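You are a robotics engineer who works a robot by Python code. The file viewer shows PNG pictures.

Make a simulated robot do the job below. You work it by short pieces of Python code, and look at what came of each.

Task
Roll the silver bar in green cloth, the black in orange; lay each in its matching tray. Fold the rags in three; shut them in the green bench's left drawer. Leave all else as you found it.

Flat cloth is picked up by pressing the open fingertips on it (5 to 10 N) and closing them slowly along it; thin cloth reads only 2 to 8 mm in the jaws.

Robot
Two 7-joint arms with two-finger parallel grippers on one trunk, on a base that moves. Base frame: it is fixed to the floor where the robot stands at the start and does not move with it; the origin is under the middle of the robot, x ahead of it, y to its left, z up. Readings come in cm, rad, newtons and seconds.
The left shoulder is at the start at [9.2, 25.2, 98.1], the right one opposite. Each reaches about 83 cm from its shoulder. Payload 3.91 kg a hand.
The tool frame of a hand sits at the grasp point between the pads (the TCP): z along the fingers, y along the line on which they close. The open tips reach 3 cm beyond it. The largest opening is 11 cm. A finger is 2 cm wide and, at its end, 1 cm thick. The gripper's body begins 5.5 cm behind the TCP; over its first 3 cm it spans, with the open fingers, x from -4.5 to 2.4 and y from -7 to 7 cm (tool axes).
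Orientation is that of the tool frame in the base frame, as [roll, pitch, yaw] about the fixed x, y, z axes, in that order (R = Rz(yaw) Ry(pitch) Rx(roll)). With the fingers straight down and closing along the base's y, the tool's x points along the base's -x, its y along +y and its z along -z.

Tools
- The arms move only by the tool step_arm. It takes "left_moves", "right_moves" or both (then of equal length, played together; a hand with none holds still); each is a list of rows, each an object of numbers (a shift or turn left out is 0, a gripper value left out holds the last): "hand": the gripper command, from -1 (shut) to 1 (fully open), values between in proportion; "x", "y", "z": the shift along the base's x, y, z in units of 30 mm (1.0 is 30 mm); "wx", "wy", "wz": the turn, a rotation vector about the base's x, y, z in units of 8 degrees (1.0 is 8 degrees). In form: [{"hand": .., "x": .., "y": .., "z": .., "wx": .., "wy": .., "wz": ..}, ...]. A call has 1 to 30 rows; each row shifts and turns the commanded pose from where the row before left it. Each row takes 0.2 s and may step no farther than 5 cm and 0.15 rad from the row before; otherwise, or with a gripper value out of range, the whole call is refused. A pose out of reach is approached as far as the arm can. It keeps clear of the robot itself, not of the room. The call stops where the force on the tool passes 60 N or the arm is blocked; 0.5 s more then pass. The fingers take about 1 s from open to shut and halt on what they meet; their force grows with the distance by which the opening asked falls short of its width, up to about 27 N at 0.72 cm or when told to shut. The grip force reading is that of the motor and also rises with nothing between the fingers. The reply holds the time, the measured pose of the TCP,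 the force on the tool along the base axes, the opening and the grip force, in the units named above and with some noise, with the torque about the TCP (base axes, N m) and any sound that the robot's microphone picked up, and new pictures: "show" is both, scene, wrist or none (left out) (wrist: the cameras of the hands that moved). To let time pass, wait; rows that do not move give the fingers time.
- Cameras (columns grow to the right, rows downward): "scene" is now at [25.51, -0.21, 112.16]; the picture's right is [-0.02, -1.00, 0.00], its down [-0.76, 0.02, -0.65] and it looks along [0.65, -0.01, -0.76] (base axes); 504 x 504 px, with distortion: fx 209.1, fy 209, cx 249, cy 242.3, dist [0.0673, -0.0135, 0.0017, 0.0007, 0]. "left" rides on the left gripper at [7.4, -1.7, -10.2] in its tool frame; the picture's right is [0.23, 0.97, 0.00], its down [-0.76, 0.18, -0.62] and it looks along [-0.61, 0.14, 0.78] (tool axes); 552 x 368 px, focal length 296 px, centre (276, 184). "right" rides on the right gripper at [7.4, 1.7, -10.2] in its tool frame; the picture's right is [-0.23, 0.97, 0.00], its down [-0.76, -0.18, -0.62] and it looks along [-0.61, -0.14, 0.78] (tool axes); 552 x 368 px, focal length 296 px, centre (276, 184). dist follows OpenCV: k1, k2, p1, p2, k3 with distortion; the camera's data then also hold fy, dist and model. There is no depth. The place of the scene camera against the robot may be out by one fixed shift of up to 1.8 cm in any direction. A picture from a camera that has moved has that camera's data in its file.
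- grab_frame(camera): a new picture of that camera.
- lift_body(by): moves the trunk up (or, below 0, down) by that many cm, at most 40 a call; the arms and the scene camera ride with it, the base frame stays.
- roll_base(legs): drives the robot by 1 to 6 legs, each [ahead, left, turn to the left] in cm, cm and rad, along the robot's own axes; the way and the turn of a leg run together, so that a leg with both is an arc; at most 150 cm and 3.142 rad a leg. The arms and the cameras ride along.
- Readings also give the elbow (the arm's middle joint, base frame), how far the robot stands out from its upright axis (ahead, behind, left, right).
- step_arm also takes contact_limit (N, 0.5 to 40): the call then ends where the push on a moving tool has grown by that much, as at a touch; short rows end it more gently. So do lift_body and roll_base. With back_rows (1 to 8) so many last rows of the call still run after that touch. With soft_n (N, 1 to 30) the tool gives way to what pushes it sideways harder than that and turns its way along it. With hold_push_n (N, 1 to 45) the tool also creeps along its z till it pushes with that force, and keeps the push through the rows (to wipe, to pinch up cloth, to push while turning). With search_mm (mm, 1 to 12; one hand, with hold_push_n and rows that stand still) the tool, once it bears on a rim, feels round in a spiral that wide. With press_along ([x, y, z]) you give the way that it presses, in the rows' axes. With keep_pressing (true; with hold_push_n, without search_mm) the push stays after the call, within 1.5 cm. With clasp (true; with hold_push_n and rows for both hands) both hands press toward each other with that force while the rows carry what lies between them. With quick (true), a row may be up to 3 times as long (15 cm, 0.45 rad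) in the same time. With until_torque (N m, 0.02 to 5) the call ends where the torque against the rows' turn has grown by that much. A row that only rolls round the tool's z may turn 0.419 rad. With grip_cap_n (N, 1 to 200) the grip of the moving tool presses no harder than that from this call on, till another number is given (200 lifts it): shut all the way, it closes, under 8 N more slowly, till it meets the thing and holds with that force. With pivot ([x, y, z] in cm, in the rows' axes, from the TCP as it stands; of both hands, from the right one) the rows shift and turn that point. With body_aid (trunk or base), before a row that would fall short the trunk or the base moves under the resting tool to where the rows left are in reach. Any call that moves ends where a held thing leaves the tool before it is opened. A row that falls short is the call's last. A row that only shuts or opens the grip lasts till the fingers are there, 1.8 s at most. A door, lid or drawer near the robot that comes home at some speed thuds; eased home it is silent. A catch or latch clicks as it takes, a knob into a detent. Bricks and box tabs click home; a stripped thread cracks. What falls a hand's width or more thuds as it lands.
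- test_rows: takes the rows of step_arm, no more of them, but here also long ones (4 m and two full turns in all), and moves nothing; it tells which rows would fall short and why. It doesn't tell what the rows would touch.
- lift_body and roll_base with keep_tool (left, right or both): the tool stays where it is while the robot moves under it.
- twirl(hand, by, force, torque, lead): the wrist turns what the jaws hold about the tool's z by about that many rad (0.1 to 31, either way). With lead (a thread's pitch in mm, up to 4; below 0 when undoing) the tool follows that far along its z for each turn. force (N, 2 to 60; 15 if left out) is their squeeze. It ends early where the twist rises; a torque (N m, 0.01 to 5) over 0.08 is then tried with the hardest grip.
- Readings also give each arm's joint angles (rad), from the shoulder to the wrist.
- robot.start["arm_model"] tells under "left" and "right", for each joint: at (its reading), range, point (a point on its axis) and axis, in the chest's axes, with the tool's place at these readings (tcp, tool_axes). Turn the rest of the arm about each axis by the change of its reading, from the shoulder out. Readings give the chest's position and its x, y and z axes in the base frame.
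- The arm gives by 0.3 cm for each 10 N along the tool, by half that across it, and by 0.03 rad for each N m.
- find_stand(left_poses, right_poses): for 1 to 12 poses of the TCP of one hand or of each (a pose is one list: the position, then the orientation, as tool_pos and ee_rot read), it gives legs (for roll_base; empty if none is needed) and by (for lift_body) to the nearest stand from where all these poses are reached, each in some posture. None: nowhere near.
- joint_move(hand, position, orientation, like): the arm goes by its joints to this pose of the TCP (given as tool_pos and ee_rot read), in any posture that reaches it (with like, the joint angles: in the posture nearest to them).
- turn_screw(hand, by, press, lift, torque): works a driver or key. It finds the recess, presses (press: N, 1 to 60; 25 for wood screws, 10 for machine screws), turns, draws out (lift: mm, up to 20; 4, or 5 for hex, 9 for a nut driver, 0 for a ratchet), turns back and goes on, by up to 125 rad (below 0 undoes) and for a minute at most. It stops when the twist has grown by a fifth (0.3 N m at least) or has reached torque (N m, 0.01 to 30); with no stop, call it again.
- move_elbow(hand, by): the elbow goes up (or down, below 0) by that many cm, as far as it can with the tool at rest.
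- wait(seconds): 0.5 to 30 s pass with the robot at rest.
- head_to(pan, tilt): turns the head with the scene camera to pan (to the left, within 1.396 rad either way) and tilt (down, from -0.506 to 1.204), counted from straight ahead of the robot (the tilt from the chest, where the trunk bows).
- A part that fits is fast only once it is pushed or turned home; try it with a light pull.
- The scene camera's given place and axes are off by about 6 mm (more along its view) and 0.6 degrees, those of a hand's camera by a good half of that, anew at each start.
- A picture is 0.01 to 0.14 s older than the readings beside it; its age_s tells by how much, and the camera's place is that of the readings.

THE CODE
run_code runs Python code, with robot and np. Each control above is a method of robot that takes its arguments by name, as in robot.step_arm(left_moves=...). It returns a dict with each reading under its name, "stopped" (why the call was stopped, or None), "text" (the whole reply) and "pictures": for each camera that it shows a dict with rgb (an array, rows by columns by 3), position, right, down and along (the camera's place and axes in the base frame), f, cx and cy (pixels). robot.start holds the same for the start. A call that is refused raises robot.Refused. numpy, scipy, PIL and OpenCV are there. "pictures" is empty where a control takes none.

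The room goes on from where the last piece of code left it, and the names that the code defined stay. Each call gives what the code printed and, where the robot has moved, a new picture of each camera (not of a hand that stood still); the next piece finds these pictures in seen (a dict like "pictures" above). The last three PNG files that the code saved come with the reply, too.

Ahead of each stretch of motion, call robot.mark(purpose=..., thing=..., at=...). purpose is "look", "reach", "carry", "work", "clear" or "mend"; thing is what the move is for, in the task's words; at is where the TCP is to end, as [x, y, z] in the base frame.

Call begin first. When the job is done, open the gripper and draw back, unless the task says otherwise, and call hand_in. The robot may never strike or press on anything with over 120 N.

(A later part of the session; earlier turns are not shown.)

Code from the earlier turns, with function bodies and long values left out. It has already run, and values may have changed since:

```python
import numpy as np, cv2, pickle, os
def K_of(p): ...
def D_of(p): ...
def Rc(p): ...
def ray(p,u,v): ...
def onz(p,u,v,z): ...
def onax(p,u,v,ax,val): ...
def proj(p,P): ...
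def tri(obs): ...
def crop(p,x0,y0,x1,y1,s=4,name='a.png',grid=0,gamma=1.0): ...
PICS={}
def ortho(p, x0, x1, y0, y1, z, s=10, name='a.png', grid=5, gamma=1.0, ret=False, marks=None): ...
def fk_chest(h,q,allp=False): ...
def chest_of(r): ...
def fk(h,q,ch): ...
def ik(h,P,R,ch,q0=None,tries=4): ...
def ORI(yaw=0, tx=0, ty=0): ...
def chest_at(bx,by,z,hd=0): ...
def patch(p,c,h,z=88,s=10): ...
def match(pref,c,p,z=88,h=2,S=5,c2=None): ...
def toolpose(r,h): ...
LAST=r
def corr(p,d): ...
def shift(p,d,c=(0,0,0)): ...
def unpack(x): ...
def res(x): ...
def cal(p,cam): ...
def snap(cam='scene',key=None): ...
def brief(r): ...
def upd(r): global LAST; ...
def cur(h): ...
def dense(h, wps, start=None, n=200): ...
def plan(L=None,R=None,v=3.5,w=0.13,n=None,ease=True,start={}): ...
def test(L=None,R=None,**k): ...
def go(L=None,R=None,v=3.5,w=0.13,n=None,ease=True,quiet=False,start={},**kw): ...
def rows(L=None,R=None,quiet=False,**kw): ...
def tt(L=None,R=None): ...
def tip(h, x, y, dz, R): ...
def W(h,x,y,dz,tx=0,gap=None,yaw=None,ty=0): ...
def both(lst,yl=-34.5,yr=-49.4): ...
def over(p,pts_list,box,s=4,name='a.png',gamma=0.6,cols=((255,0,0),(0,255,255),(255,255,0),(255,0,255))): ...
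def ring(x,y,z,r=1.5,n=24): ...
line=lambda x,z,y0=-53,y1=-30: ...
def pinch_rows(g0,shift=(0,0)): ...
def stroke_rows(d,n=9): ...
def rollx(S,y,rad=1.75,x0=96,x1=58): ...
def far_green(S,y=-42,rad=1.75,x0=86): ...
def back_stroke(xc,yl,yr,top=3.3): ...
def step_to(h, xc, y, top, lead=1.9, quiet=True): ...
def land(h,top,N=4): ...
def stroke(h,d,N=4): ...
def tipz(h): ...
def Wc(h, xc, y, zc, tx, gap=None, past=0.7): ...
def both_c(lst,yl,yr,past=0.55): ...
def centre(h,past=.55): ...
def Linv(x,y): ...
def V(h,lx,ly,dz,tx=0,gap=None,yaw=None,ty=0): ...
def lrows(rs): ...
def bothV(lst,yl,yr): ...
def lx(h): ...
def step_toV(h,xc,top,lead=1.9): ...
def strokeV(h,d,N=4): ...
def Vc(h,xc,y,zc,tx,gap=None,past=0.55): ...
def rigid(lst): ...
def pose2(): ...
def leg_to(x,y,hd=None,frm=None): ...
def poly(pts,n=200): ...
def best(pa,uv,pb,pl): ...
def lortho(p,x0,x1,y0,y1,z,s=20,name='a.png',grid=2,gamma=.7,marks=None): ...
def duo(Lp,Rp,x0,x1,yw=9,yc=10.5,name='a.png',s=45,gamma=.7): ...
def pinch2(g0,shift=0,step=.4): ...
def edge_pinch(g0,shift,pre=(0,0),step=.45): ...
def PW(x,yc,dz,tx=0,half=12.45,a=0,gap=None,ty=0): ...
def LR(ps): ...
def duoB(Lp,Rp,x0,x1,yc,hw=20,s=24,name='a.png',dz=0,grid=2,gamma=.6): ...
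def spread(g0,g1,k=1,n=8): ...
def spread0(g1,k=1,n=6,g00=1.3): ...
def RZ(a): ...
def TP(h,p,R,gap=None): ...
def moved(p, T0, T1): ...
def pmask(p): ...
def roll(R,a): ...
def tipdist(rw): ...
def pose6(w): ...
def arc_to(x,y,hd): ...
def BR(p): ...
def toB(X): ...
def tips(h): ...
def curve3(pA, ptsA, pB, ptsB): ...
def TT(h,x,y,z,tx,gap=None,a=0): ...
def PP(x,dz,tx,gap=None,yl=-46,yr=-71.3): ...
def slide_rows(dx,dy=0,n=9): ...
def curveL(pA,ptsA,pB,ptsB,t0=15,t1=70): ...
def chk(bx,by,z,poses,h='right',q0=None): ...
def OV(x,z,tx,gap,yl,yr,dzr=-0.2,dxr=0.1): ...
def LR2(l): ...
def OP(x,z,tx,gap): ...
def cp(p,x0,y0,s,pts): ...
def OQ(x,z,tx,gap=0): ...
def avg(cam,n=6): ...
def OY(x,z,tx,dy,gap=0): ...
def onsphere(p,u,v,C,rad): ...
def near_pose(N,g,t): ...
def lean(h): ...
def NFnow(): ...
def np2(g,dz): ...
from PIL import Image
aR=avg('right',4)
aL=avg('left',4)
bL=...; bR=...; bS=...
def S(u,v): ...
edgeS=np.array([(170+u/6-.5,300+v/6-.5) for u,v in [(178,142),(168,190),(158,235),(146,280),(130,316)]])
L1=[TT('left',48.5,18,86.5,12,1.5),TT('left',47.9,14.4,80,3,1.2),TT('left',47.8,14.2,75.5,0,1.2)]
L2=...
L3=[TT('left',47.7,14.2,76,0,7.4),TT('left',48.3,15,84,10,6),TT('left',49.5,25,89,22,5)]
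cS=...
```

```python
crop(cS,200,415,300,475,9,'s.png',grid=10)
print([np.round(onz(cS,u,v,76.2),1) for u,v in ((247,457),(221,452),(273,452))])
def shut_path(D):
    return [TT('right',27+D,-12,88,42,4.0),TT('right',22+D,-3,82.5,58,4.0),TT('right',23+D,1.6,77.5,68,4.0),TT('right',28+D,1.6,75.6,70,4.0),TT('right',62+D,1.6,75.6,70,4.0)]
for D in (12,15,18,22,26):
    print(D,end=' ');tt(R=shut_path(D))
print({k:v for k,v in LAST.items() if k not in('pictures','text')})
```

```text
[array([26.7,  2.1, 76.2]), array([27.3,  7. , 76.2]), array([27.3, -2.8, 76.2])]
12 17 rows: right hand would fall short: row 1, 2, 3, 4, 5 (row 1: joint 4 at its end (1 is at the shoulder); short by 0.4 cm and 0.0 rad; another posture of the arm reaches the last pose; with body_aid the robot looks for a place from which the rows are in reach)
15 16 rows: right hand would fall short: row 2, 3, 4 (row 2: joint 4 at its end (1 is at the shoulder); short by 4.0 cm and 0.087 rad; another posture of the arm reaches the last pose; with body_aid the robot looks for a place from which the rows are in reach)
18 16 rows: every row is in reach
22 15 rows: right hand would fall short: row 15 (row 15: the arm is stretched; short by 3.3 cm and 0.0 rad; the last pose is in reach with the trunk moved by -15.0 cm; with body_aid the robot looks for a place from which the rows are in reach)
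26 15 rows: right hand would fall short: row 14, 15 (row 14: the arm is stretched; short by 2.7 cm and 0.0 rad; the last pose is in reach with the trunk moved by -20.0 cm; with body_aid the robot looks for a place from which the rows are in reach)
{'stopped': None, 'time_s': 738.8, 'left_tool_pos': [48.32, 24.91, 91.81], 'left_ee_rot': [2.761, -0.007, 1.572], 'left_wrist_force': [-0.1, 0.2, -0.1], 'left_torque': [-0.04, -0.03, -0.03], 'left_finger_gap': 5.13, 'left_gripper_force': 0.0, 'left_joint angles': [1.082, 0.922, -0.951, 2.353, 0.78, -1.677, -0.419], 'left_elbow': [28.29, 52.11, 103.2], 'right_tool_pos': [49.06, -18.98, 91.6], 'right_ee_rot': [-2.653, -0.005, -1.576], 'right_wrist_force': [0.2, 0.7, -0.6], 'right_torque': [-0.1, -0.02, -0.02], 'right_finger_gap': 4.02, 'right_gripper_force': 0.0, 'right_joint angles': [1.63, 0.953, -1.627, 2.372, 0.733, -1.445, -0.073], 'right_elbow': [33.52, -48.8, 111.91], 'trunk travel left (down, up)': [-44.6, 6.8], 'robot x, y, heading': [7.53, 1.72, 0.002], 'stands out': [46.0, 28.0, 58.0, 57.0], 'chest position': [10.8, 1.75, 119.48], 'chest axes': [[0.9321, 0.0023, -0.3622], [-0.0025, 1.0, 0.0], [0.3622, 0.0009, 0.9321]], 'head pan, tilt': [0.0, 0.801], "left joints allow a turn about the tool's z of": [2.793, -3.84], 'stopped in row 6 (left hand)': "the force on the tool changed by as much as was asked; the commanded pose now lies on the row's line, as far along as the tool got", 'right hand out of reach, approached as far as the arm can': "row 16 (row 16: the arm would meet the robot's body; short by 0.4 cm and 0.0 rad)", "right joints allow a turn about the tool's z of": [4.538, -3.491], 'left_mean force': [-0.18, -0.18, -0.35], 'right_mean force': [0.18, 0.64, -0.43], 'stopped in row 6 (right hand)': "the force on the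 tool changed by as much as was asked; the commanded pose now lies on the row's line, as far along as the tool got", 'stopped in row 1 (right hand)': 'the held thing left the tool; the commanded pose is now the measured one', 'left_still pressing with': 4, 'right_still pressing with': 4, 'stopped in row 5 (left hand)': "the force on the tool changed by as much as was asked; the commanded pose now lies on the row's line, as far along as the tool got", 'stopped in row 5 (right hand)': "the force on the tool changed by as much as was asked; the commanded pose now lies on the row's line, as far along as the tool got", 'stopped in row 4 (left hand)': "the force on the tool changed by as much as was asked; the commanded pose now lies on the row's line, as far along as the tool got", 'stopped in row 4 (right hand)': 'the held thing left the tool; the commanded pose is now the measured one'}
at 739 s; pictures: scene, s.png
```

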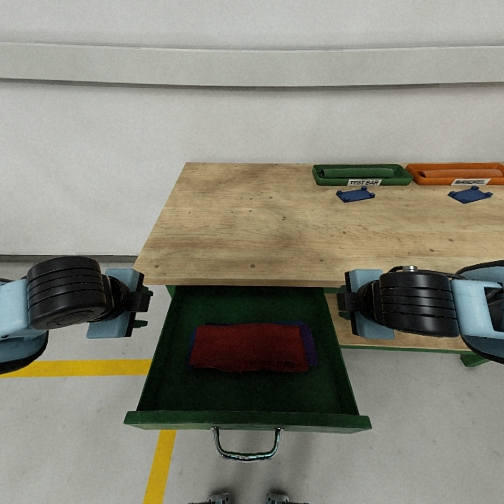

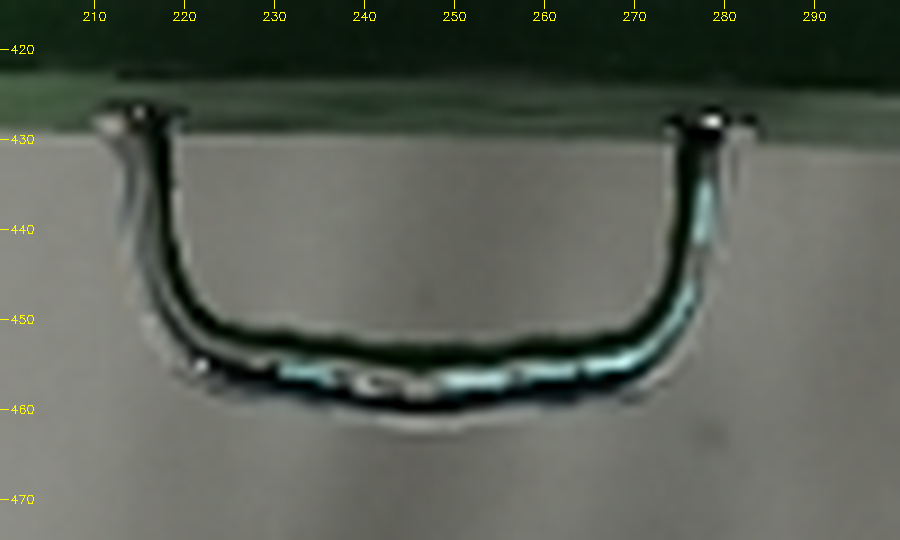

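```python
robot.mark(purpose='reach',thing="green bench's left drawer handle",at=[31,-19,91.6])
r=upd(robot.roll_base(legs=[[-18,0,0]]))
brief(r); print(LAST['robot x, y, heading'])
dS=avg('scene',6)
print(proj(dS,np.array([[26.7,2.1,76.2]])))
crop(dS,170,260,330,420,6,'s.png',grid=10,gamma=.7)
pR=snap('right','r15'); crop(pR,0,0,552,260,2,'r.png',gamma=.7,grid=20)
print(proj(pR,np.array([[26.2,1.6,76.2]])))
```

```text
t=740.6 stopped=None
 l pos[30.44, 24.87, 91.8] rot[2.763, -0.009, 1.573] F[-0.1, -0.4, 0.1] gap 5.13 gf 0.1
 r pos[31.17, -19.02, 91.64] rot[-2.653, -0.007, -1.576] F[0.0, 0.6, -0.5] gap 4.02 gf 0.0
[-10.05, 1.73, 0.008]
[[247.53 349.62]]
[[424.15 238.65]]
at 741 s; pictures: scene, right, left, s.png, r.png
```

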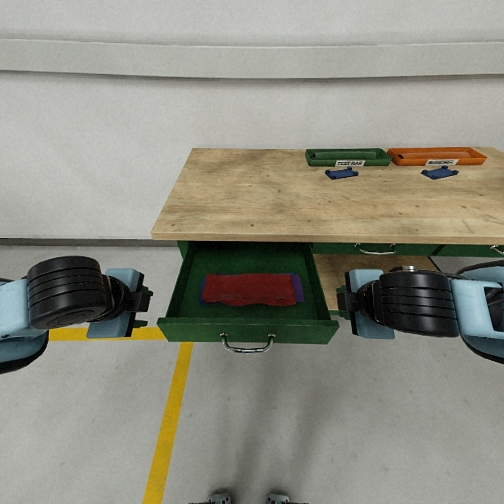

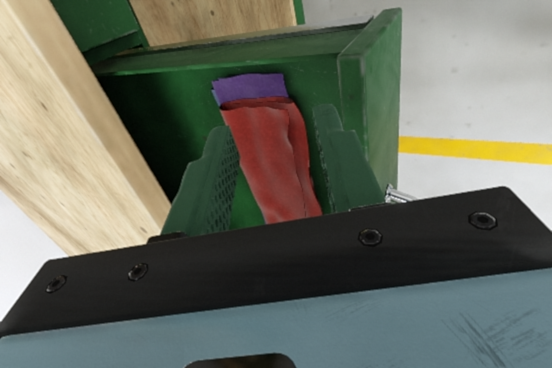

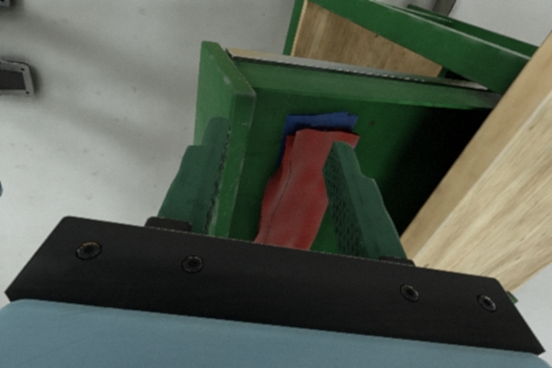

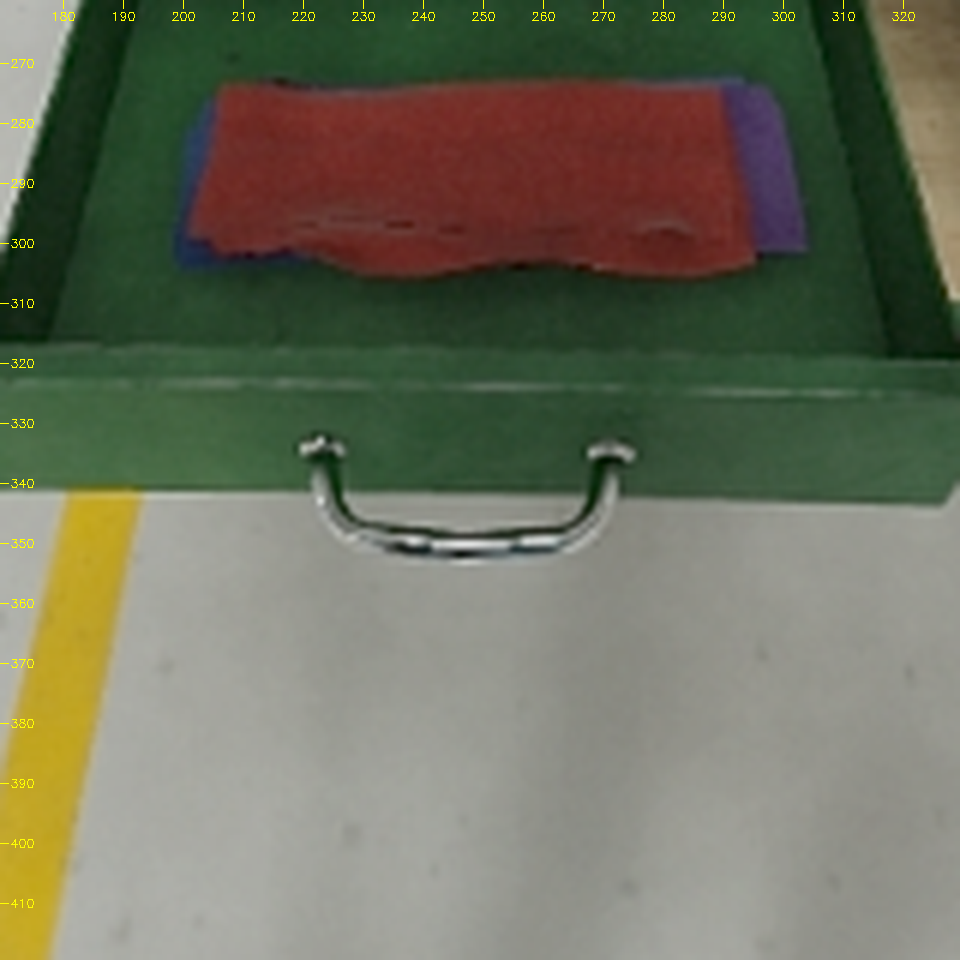

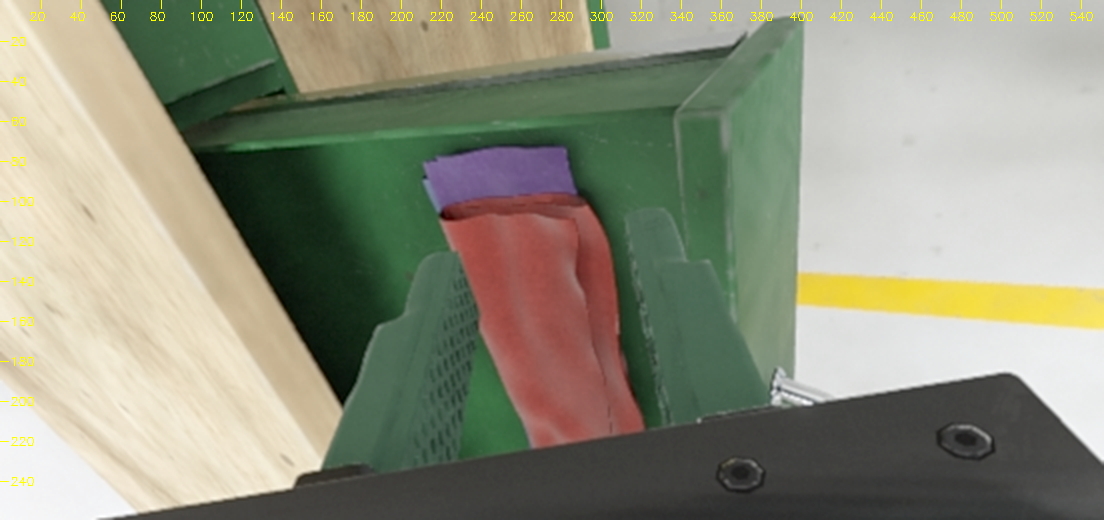

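```python
robot.mark(purpose='reach',thing="green bench's left drawer handle",at=[21.4,1.7,77.8])
Rr=[TT('right',27.5,-12,87.5,42,4.0),TT('right',22.8,-3,82.3,59,4.0),TT('right',23.0,1.2,77.8,70,4.0),TT('right',24.2,1.7,76.85,72,4.0)]
if 'every row' in tt(R=Rr+[TT('right',28.1,1.7,75.6,72,4),TT('right',62.8,1.7,75.6,72,4)]):
    r=go(R=Rr,v=3.0)
    pR=snap('right','r16'); crop(pR,100,0,460,260,3,'r.png',gamma=.8,grid=20)
    print(proj(pR,np.array([[26.2,1.7,76.2],[30.5,7.6,76.2],[30.5,-4,76.2]])))
```

```text
15 rows: right hand would fall short: row 15 (row 15: the arm is stretched; short by 0.3 cm and 0.0 rad; the last pose is in reach with the trunk moved by -10.0 cm; with body_aid the robot looks for a place from which the rows are in reach)
at 741 s; pictures: scene
```

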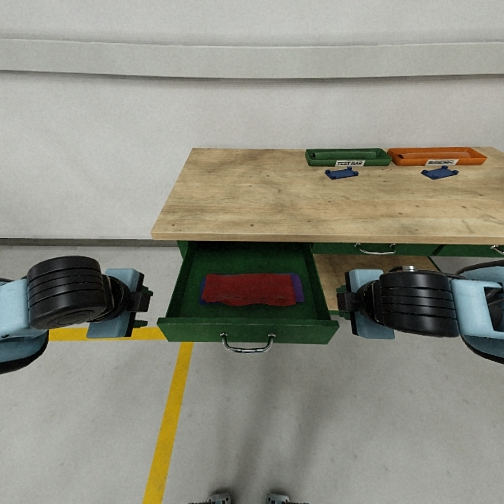

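```python
def HB(xb,back,tx,gap,a):
    # bar centre at xb; tips 'back' cm beyond it along the fingers
    d=RZ(a)@np.array([np.sin(np.radians(tx)),0,-np.cos(np.radians(tx))])
    p=np.array([xb,1.7,76.2])+back*d
    return TT('right',*p,tx,gap,a)
print(np.round(HB(26.2,1.6,68,4,10)[1],2))
for tx,a in ((68,0),(66,6),(68,10),(70,14)):
    Rr=[TT('right',27.5,-12,87.5,42,4.0,a*.3),TT('right',22.8,-3,82.3,57,4.0,a*.7),HB(26.2,-3.4,tx,4,a),HB(26.2,1.6,tx,4,a)]
    for xe in (61.3,62.8):
        print(tx,a,xe,end=' ');tt(R=Rr+[HB(xe,1.6,tx,4,a)])
```

```text
[[ 0.17 -0.37  0.91]
 [-0.98 -0.07  0.16]
 [-0.   -0.93 -0.37]]
68 0 61.3 15 rows: every row is in reach
68 0 62.8 17 rows: right hand would fall short: row 17 (row 17: the arm is stretched; short by 1.2 cm and 0.0 rad; the last pose is in reach with the trunk moved by -10.0 cm; with body_aid the robot looks for a place from which the rows are in reach)
66 6 61.3 15 rows: every row is in reach
66 6 62.8 16 rows: every row is in reach
68 10 61.3 15 rows: every row is in reach
68 10 62.8 16 rows: every row is in reach
70 14 61.3 15 rows: every row is in reach
70 14 62.8 16 rows: every row is in reach
at 741 s; pictures: scene
```

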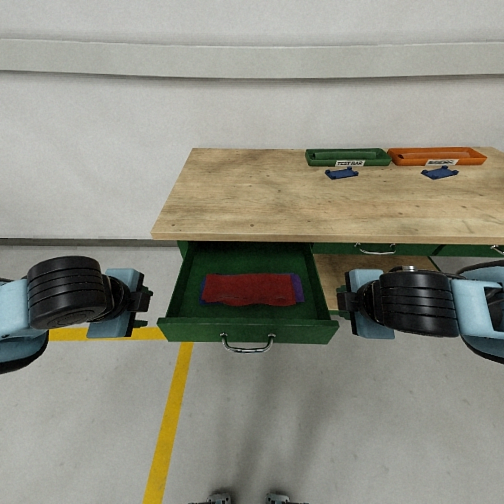

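```python
TX,A=69,8
robot.mark(purpose='reach',thing="green bench's left drawer handle",at=[21.2,1.0,78.1])
Rr=[TT('right',27.5,-12,87.5,42,4.0,A*.3),TT('right',22.8,-3,82.3,57,4.0,A*.7),HB(26.2,-3.4,TX,4,A),HB(26.2,-2.2,TX,4,A)]
if 'every row' in tt(R=Rr+[HB(26.2,1.6,TX,4,A),HB(62,1.6,TX,4,A)]):
    r=go(R=Rr,v=3.0)
    pR=snap('right','r16'); crop(pR,100,0,460,260,3,'r.png',gamma=.8,grid=20)
    print(proj(pR,np.array([[26.2,1.7,76.2],[30.5,7.6,76.2],[30.5,-4,76.2]])))
```

```text
15 rows: every row is in reach
t=743.5 stopped=None
 l pos[30.46, 24.86, 91.8] rot[2.763, -0.009, 1.573] F[-0.2, -0.4, -0.2] gap 5.13 gf 0.0
 r pos[21.44, 1.05, 78.04] rot[-1.936, 0.0, -1.431] F[0.3, 0.3, -0.5] gap 4.02 gf 0.2
  right joints allow a turn about the tool's z of: [3.316, -3.84]
[[277.18 113.  ]
 [269.63 151.44]
 [226.46 -17.67]]
at 743 s; pictures: scene, right, r.png
```

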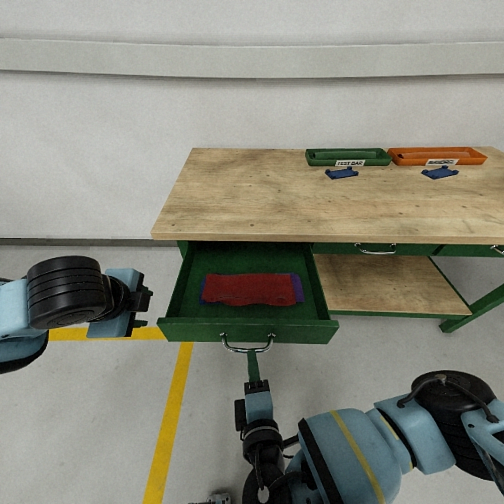

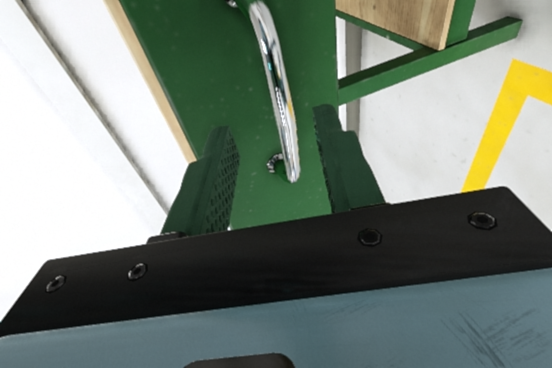

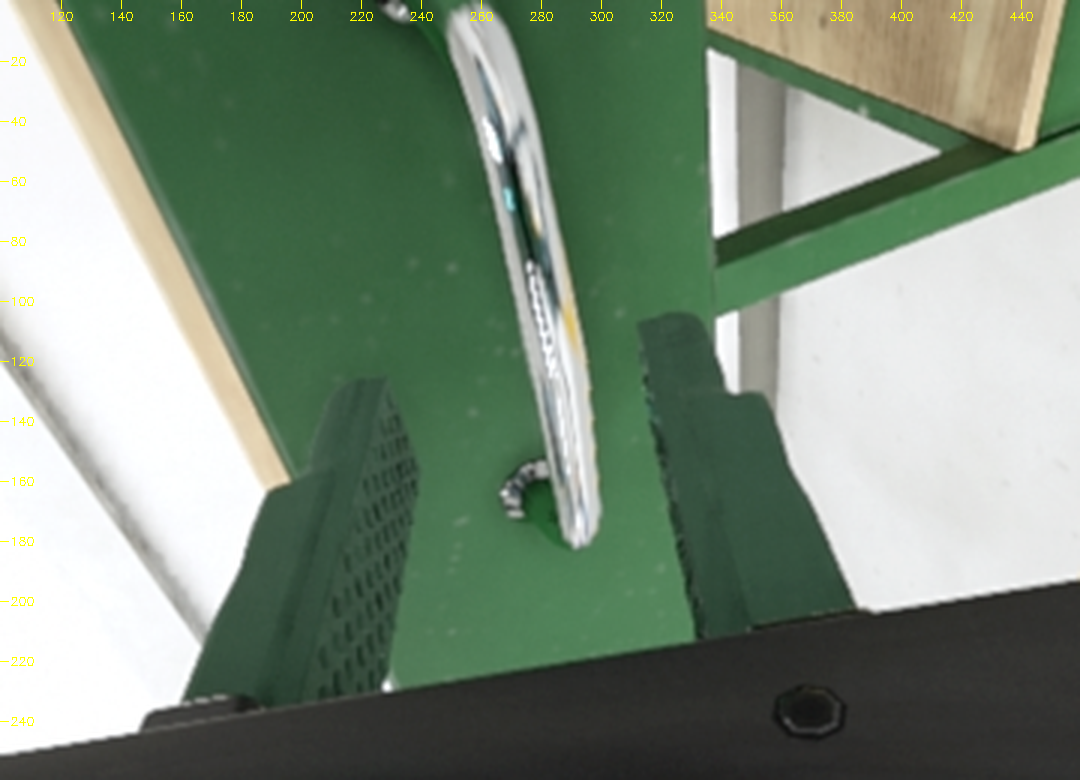

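```python
def HB2(xb,back,gap):
    p=list(HB(xb,back,TX,gap,A)); p[0]=p[0]+np.array([0,0,-.35]); return tuple(p)
print(HB(26.2,1.6,TX,4,A))
robot.mark(purpose='reach',thing="green bench's left drawer handle",at=[24.9,1.5,76.4])
r=go(R=[HB2(26.2,0.5,3.6),HB2(26.2,1.7,2.2)],v=1.6,quiet=True)
r=rows(R=[dict(gap=0),{}])
pR=snap('right','r17'); crop(pR,100,0,460,260,3,'r.png',gamma=.8,grid=20)
print(LAST['right_torque'])
```

```text
(array([24.91,  1.52, 76.7 ]), array([[ 0.14, -0.35,  0.92],
       [-0.99, -0.05,  0.13],
       [-0.  , -0.93, -0.36]]), 4)
t=745.4 stopped=None
 l pos[30.46, 24.86, 91.79] rot[2.763, -0.009, 1.573] F[-0.2, 0.0, -0.3] gap 5.13 gf 0.0
 r pos[24.92, 1.51, 76.22] rot[-1.939, 0.001, -1.433] F[-1.6, 0.9, -0.9] gap 1.13 gf 27.3
  right joints allow a turn about the tool's z of: [3.316, -3.84]
[0.03, -0.02, -0.07]
at 745 s; pictures: scene, right, r.png
```

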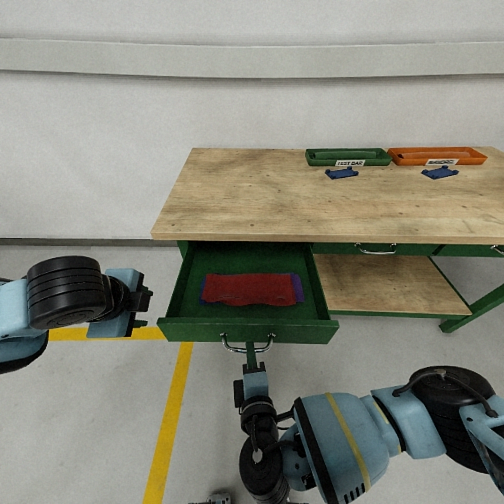

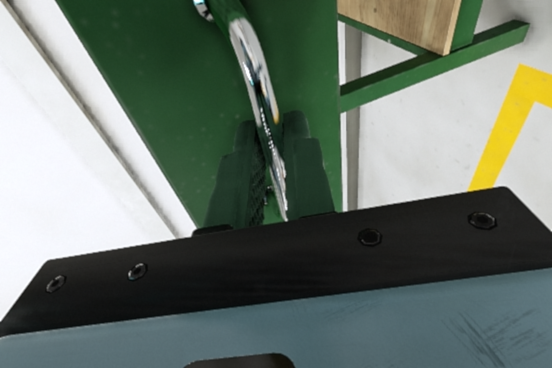

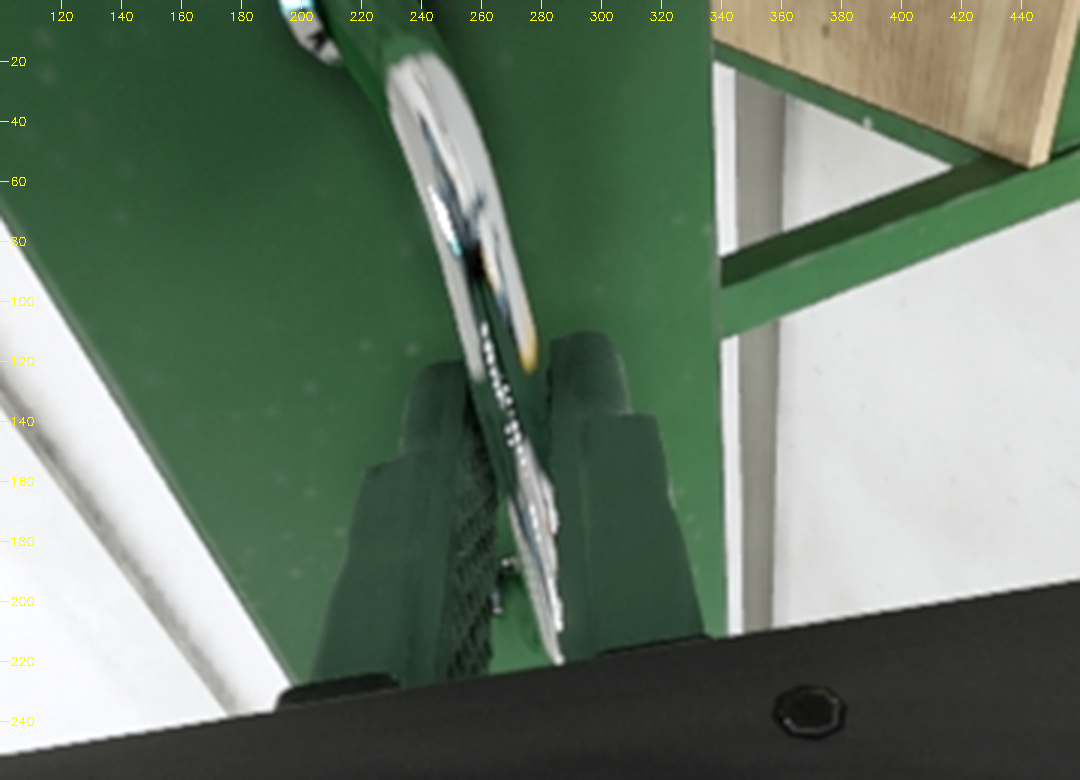

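```python
robot.mark(purpose='work',thing="green bench's left drawer: shut it",at=[59.2,1.5,76.2])
prof=np.array([.4,.9,1.4,1.9]+[2.3]*9+[2.0,1.6,1.2,.9,.6]); prof*=31.3/prof.sum()
r=rows(R=[dict(x=d) for d in prof],soft_n=8)
print(r['text'][-400:])
if not r['stopped']:
    r=rows(R=[dict(x=.45)]*4+[dict(x=.3)]*9,contact_limit=10)
    print(r['text'])
```

```text
t=749.4 stopped=None
 l pos[30.46, 24.85, 91.77] rot[2.763, -0.009, 1.573] F[0.0, -0.3, 0.0] gap 5.13 gf 0.1
 r pos[56.24, 1.42, 76.25] rot[-1.941, 0.007, -1.428] F[-3.7, -2.5, -0.6] gap 1.13 gf 26.7
  right joints allow a turn about the tool's z of: [3.491, -3.84]
 -0.429, -0.749, 0.311]
right_elbow: [21.2, -21.51, 98.3]
right joints allow a turn about the tool's z of: [3.491, -3.84]
trunk travel left (down, up): [-44.6, 6.8]
robot x, y, heading: [-10.09, 1.73, 0.008]
stands out: [70.0, 28.0, 58.0, 31.0]
chest position: [-7.05, 1.7, 119.47]
chest axes: [[0.9319, 0.0025, -0.3626], [-0.0026, 1.0, 0.0002], [0.3626, 0.0008, 0.9319]]
head pan, tilt: [0.0, 0.801]
t=752.1 stopped=stopped in row 11 (right hand): the force on the tool changed by as much as was asked; the commanded pose now lies on the row's line, as far along as the tool got
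 l pos[30.41, 24.84, 91.78] rot[2.763, -0.009, 1.573] F[0.0, -0.2, -0.2] gap 5.13 gf 0.1
 r pos[59.36, 1.43, 76.32] rot[-1.939, 0.007, -1.433] F[-8.3, -4.3, -0.5] gap 1.13 gf 27.5
  right joints allow a turn about the tool's z of: [3.142, -3.84]
  heard: click
time_s: 752.1
left_tool_pos: [30.41, 24.84, 91.78]
left_ee_rot: [2.763, -0.009, 1.573]
left_wrist_force: [0.0, -0.2, -0.2]
left_torque: [0.01, -0.03, -0.01]
left_finger_gap: 5.13
left_gripper_force: 0.1
left_joint angles: [1.082, 0.922, -0.951, 2.353, 0.782, -1.679, -0.419]
left_elbow: [10.41, 52.0, 103.2]
right_tool_pos: [59.36, 1.43, 76.32]
right_ee_rot: [-1.939, 0.007, -1.433]
right_wrist_force: [-8.3, -4.3, -0.5]
right_torque: [-0.05, 0.01, -0.1]
right_finger_gap: 1.13
right_gripper_force: 27.5
right_joint angles: [1.309, -0.086, -1.621, 0.574, -0.478, -0.595, 0.38]
right_elbow: [21.31, -17.61, 99.2]
right joints allow a turn about the tool's z of: [3.142, -3.84]
trunk travel left (down, up): [-44.6, 6.8]
robot x, y, heading: [-10.09, 1.73, 0.008]
stands out: [73.0, 28.0, 58.0, 31.0]
chest position: [-7.12, 1.69, 119.47]
chest axes: [[0.9322, 0.0024, -0.3621], [-0.0025, 1.0, 0.0003], [0.362, 0.0006, 0.9322]]
head pan, tilt: [0.0, 0.801]
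heard: click
stopped in row 11 (right hand): the force on the tool changed by as much as was asked; the commanded pose now lies on the row's line, as far along as the tool got
at 752 s; pictures: scene, right
```

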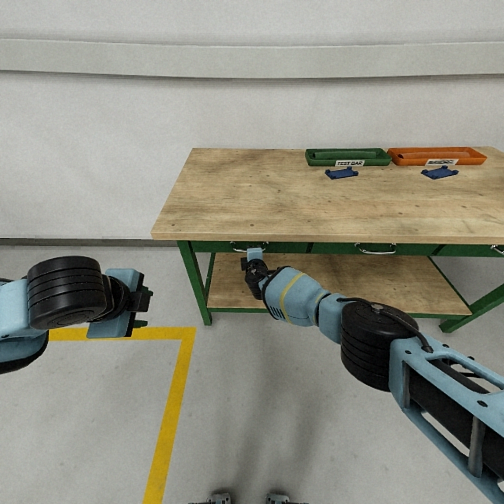

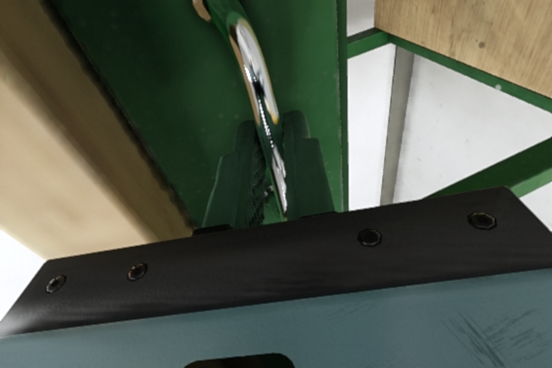

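```python
robot.mark(purpose='clear',thing="green bench's left drawer",at=[34,-18,85])
t0=tips('right')
Rr=[TT('right',t0[0]-.3,t0[1],t0[2]+.1,TX,3.4,A),TT('right',t0[0]-4.5,t0[1]-.6,t0[2]+1.2,TX,4.2,A),TT('right',49,-5,78.5,64,7,A),TT('right',37,-18,83,50,11,0)]
pl=cur('left'); Lr=[(pl[0],pl[1],5.13),(pl[0],pl[1],5.13),(pl[0],pl[1],8),(pl[0],pl[1],11)]
if 'every row' in tt(Lr,Rr):
    r=rows(R=[dict(gap=3.4)],quiet=True)
    r=go(L=Lr[1:],R=Rr[1:],v=3.0)
    print(r.get('heard'))
eS=avg('scene',8)
crop(eS,160,225,420,275,4,'s.png',gamma=.6,grid=20)
crop(eS,295,138,500,188,5,'s2.png',grid=0)
pR=snap('right','r18'); crop(pR,0,0,552,260,2,'r.png',gamma=.7)
```

```text
8 rows: every row is in reach
t=756.5 stopped=None
 l pos[30.38, 24.81, 91.74] rot[2.763, -0.009, 1.571] F[0.2, -0.3, 0.1] gap 10.80 gf 0.1
 r pos[34.7, -18.06, 84.91] rot[-2.269, -0.007, -1.567] F[0.3, 0.6, -0.5] gap 10.99 gf 0.1
  left joints allow a turn about the tool's z of: [2.793, -3.84]
  right joints allow a turn about the tool's z of: [4.363, -3.665]
None
at 757 s; pictures: scene, right, left, s.png, s2.png, r.png
```

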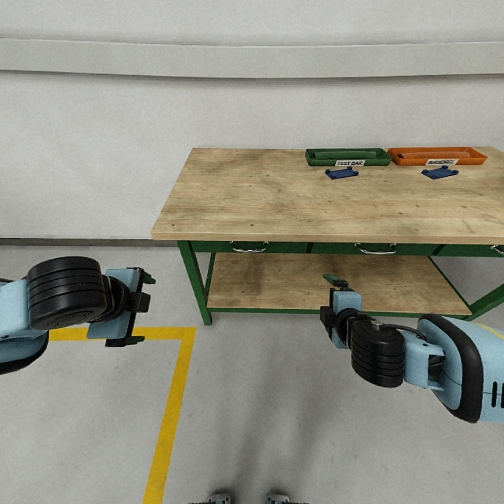

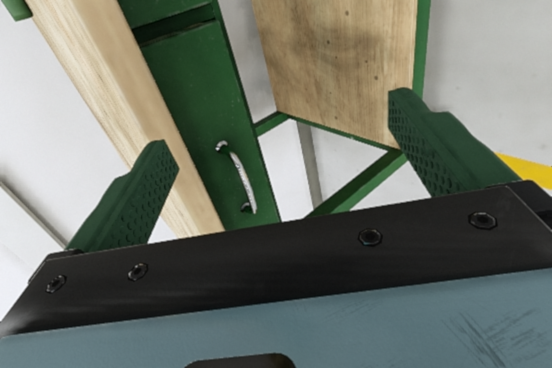

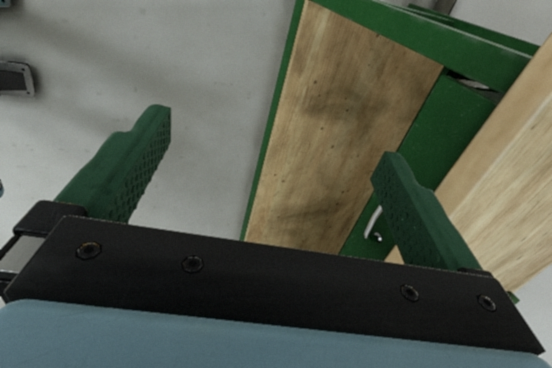

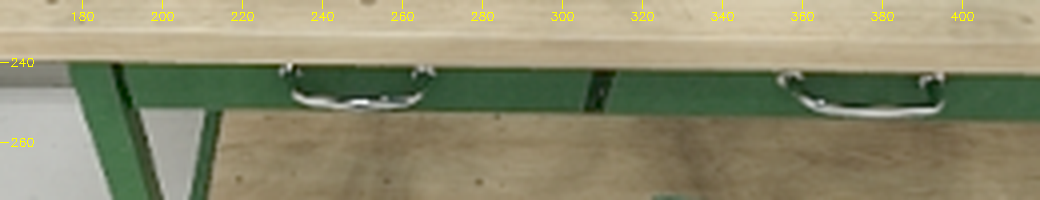

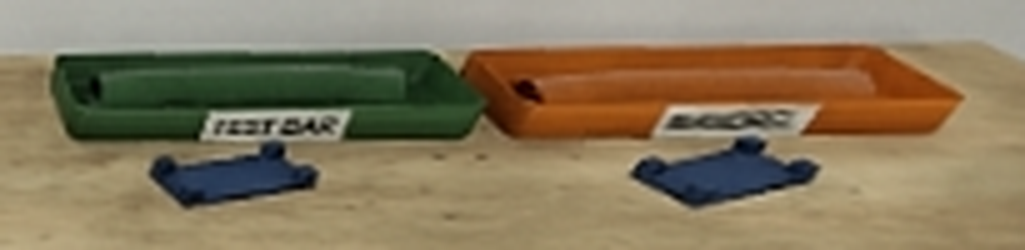

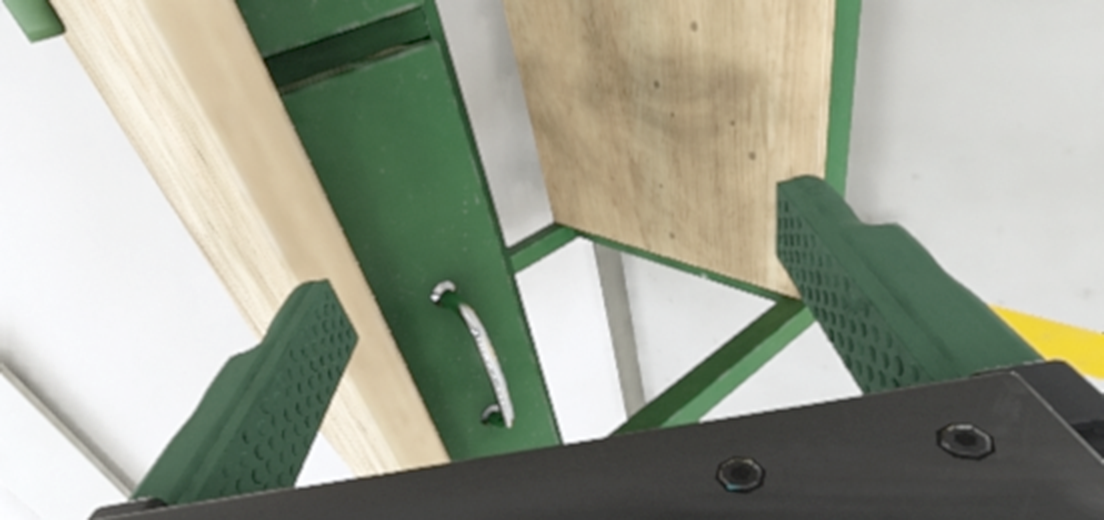

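```python
print([np.round(onz(eS,160+u/4-.5,225+v/4-.5,76.0),1) for u,v in ((360,103),(880,113))])
print(list(PICS.keys()))
p0=robot.start['pictures']['scene']
Image.fromarray(p0['rgb']).resize((1008,1008),Image.LANCZOS).save('s0.png')
try:
    c0=cal(p0,'scene')
    a=ortho(c0,55,135,-130,40,87,s=6,name=None,grid=10,ret=True); b=ortho(eS,55,135,-130,40,87,s=6,name=None,grid=10,ret=True)
    Image.fromarray(np.vstack([a,b])).save('o.png')
except Exception as e: print(e)
```

```text
[array([60.4,  1.7, 76. ]), array([ 59.8, -44.8,  76. ])]
['s0', 'l0', 'r0', 's1', 's2', 'r1', 'l1', 's3', 's4', 's5', 's6', 's7', 'l2', 'r2', 's7c', 'r3', 's8', 's9', 'r4', 'r5', 'r6', 's10', 's11', 's12', 's13', 's14', 's15', 'l15', 'r15', 's16', 'l16', 'r16', 's_r0', 's_p0', 'l_p1', 's_p1', 's_p2', 'r_p2', 'l_p2', 's_p3', 'r_p3', 'l_p3', 's_p4', 'r_p4', 'l_p4', 's_p5', 'r_p5', 'l_p5', 's_p6', 'r_p6', 'l_p6', 's_p7', 's_p8', 's_b0', 's_b1', 'l_b2', 's_b2', 's_b3', 'r_b3', 'l_b3', 's_b4', 'r_b4', 'l_b4', 's_b5', 's_b6', 's_d0', 'l_d0', 'l_d1', 'r_d0', 's_d1', 'l_b0', 'r_b0', 'l_b1', 'r_b1', 'r_b2', 'l_b5', 'r_b5', 'l_b6', 'r_b6', 'l_b7', 'r_b7', 's_b7', 'l_b8', 'r_b8', 's_b8', 'l_p0', 'r_p0', 'r_p1', 'l_p2b', 'r_p2b', 's_p2b', 'l_p3b', 'r_p3b', 's_p3b', 'l_p4b', 'r_p4b', 'l_p5b', 'r_p5b', 'l_p6b', 'r_p6b', 's_p6b', 'l_p7b', 'r_p7b', 's_p7b', 'l_p8b', 'r_p8b', 's_p8b', 'l_p9b', 'r_p9b', 's_p9b', 'l_p10', 'r_p10', 's_p10', 'l_p11', 'r_p11', 's_p11', 'l_p12', 'r_p12', 's_p12', 'l_p13', 'r_p13', 's_p13', 'l_p14', 'r_p14', 's_p14', 's_p15', 'l_r0', 'r_r0', 's_r0b', 's_r0avg', 'l_r1', 'r_r1', 'l_r2', 'r_r2', 's_r2', 'l_m0', 'r_m0', 's_m0', 'l_m1', 'r_m1', 'l_m2', 'r_m2', 'l_r3', 'r_r3', 'l_r4', 'r_r4', 'l_r5', 'r_r5', 'l_r6', 'l_r7', 'l_r8', 'r_r8', 'r_r9', 'r_r10', 'l_r10', 's_r10', 'r_r12', 's_r12',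 'r_f0', 'r_f1', 'r_f2', 'l5', 'r7', 'r8', 'r9', 'r10', 'r11', 'l11', 'r12', 'l12', 'r13', 'l13', 'aS', 'aR', 'aL', 'l14', 'r17', 'r18']
at 757 s; pictures: s0.png, o.png
```

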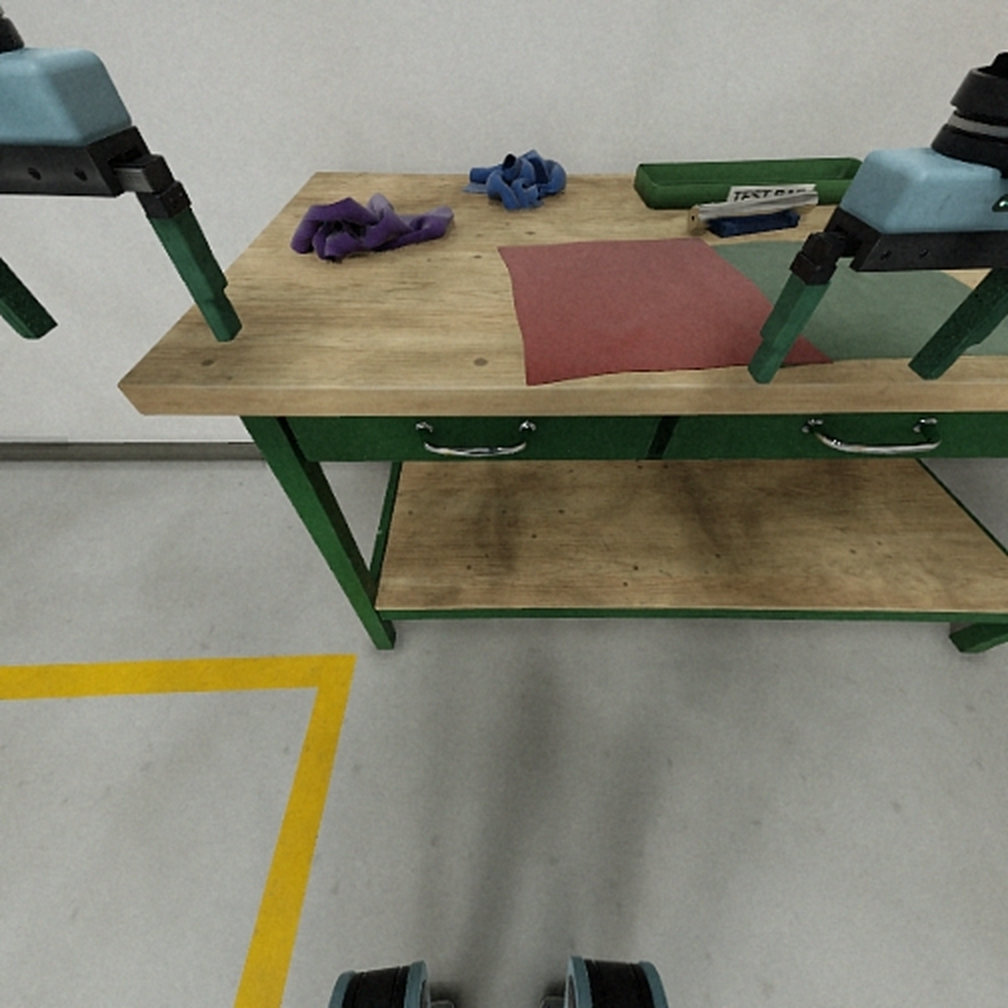

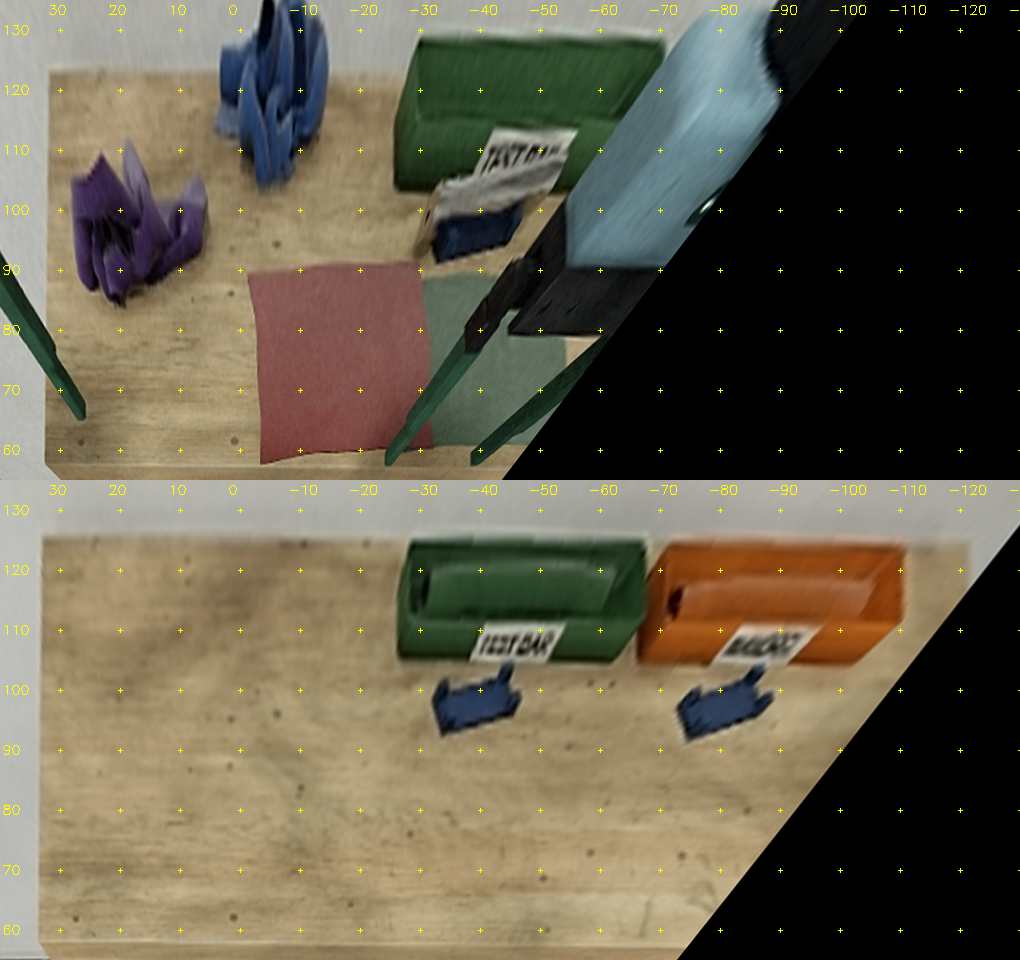

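```python
ims=[]
for k in ('s7c','s14','s16','s_r0'):
    ims.append(PICS[k]['rgb'])
Image.fromarray(np.vstack([np.hstack(ims[:2]),np.hstack(ims[2:])])).save('a.png')
ims=[robot.start['pictures']['right']['rgb'],robot.start['pictures']['left']['rgb'],PICS['l1']['rgb'],PICS['l2']['rgb']]
Image.fromarray(np.vstack([np.hstack(ims[:2]),np.hstack(ims[2:])])).save('b.png')
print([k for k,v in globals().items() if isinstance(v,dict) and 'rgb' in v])
```

```text
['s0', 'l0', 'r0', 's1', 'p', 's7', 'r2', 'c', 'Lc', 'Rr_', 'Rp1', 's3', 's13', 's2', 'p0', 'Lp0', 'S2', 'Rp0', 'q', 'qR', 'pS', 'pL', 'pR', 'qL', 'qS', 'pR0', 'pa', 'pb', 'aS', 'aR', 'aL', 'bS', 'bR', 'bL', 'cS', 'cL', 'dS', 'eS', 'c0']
at 757 s; pictures: a.png, b.png
```

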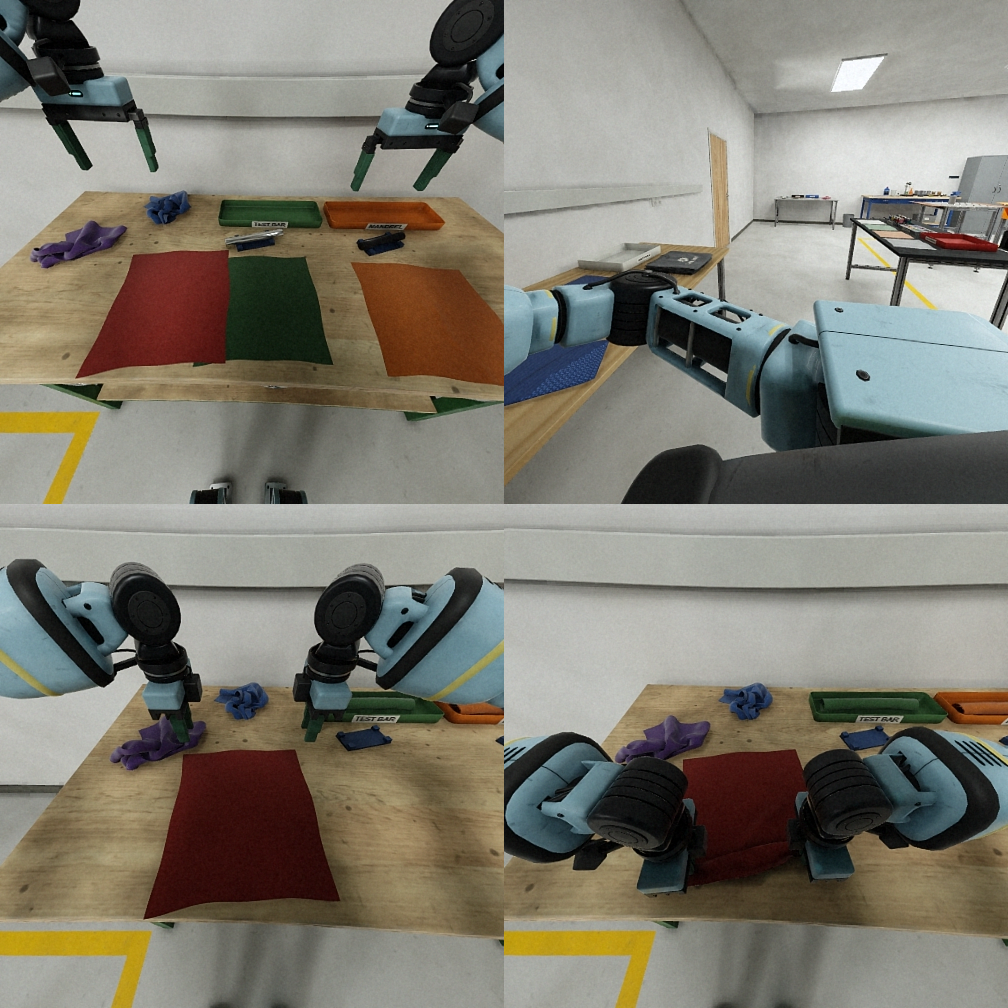

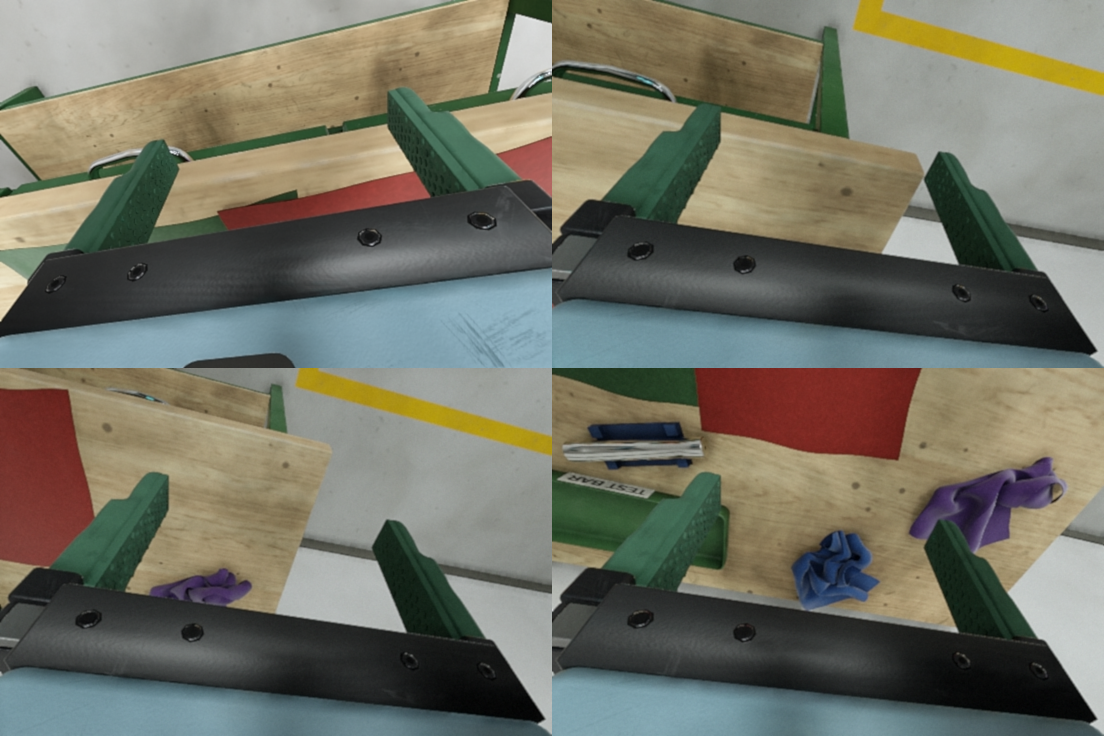

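```python
ks=['l15','l16','l_b1','r_b2','l_p1','r_p2','l_r1','r_r1']
ims=[]
for k in ks:
    im=(255*(PICS[k]['rgb']/255.)**.75).astype(np.uint8).copy(); cv2.putText(im,k,(5,360),0,.7,(255,255,0),2); ims.append(im)
Image.fromarray(np.vstack([np.hstack(ims[i:i+2]) for i in range(0,8,2)])).save('a.png')
ims=[]
for k in ['Lc','Rr_','Rp1','Lp0','Rp0','r2','l0','r0']:
    v=globals()[k]['rgb']
    if v.shape[:2]!=(368,552): v=cv2.resize(v,(552,368))
    im=(255*(v/255.)**.75).astype(np.uint8).copy(); cv2.putText(im,k,(5,360),0,.7,(255,255,0),2); ims.append(im)
Image.fromarray(np.vstack([np.hstack(ims[i:i+2]) for i in range(0,8,2)])).save('b.png')
ortho(PICS['s7c'],52,126,-112,36,86.3,s=7,name='o.png',grid=10,gamma=.8)
```

```text
at 757 s; pictures: a.png, b.png, o.png
```

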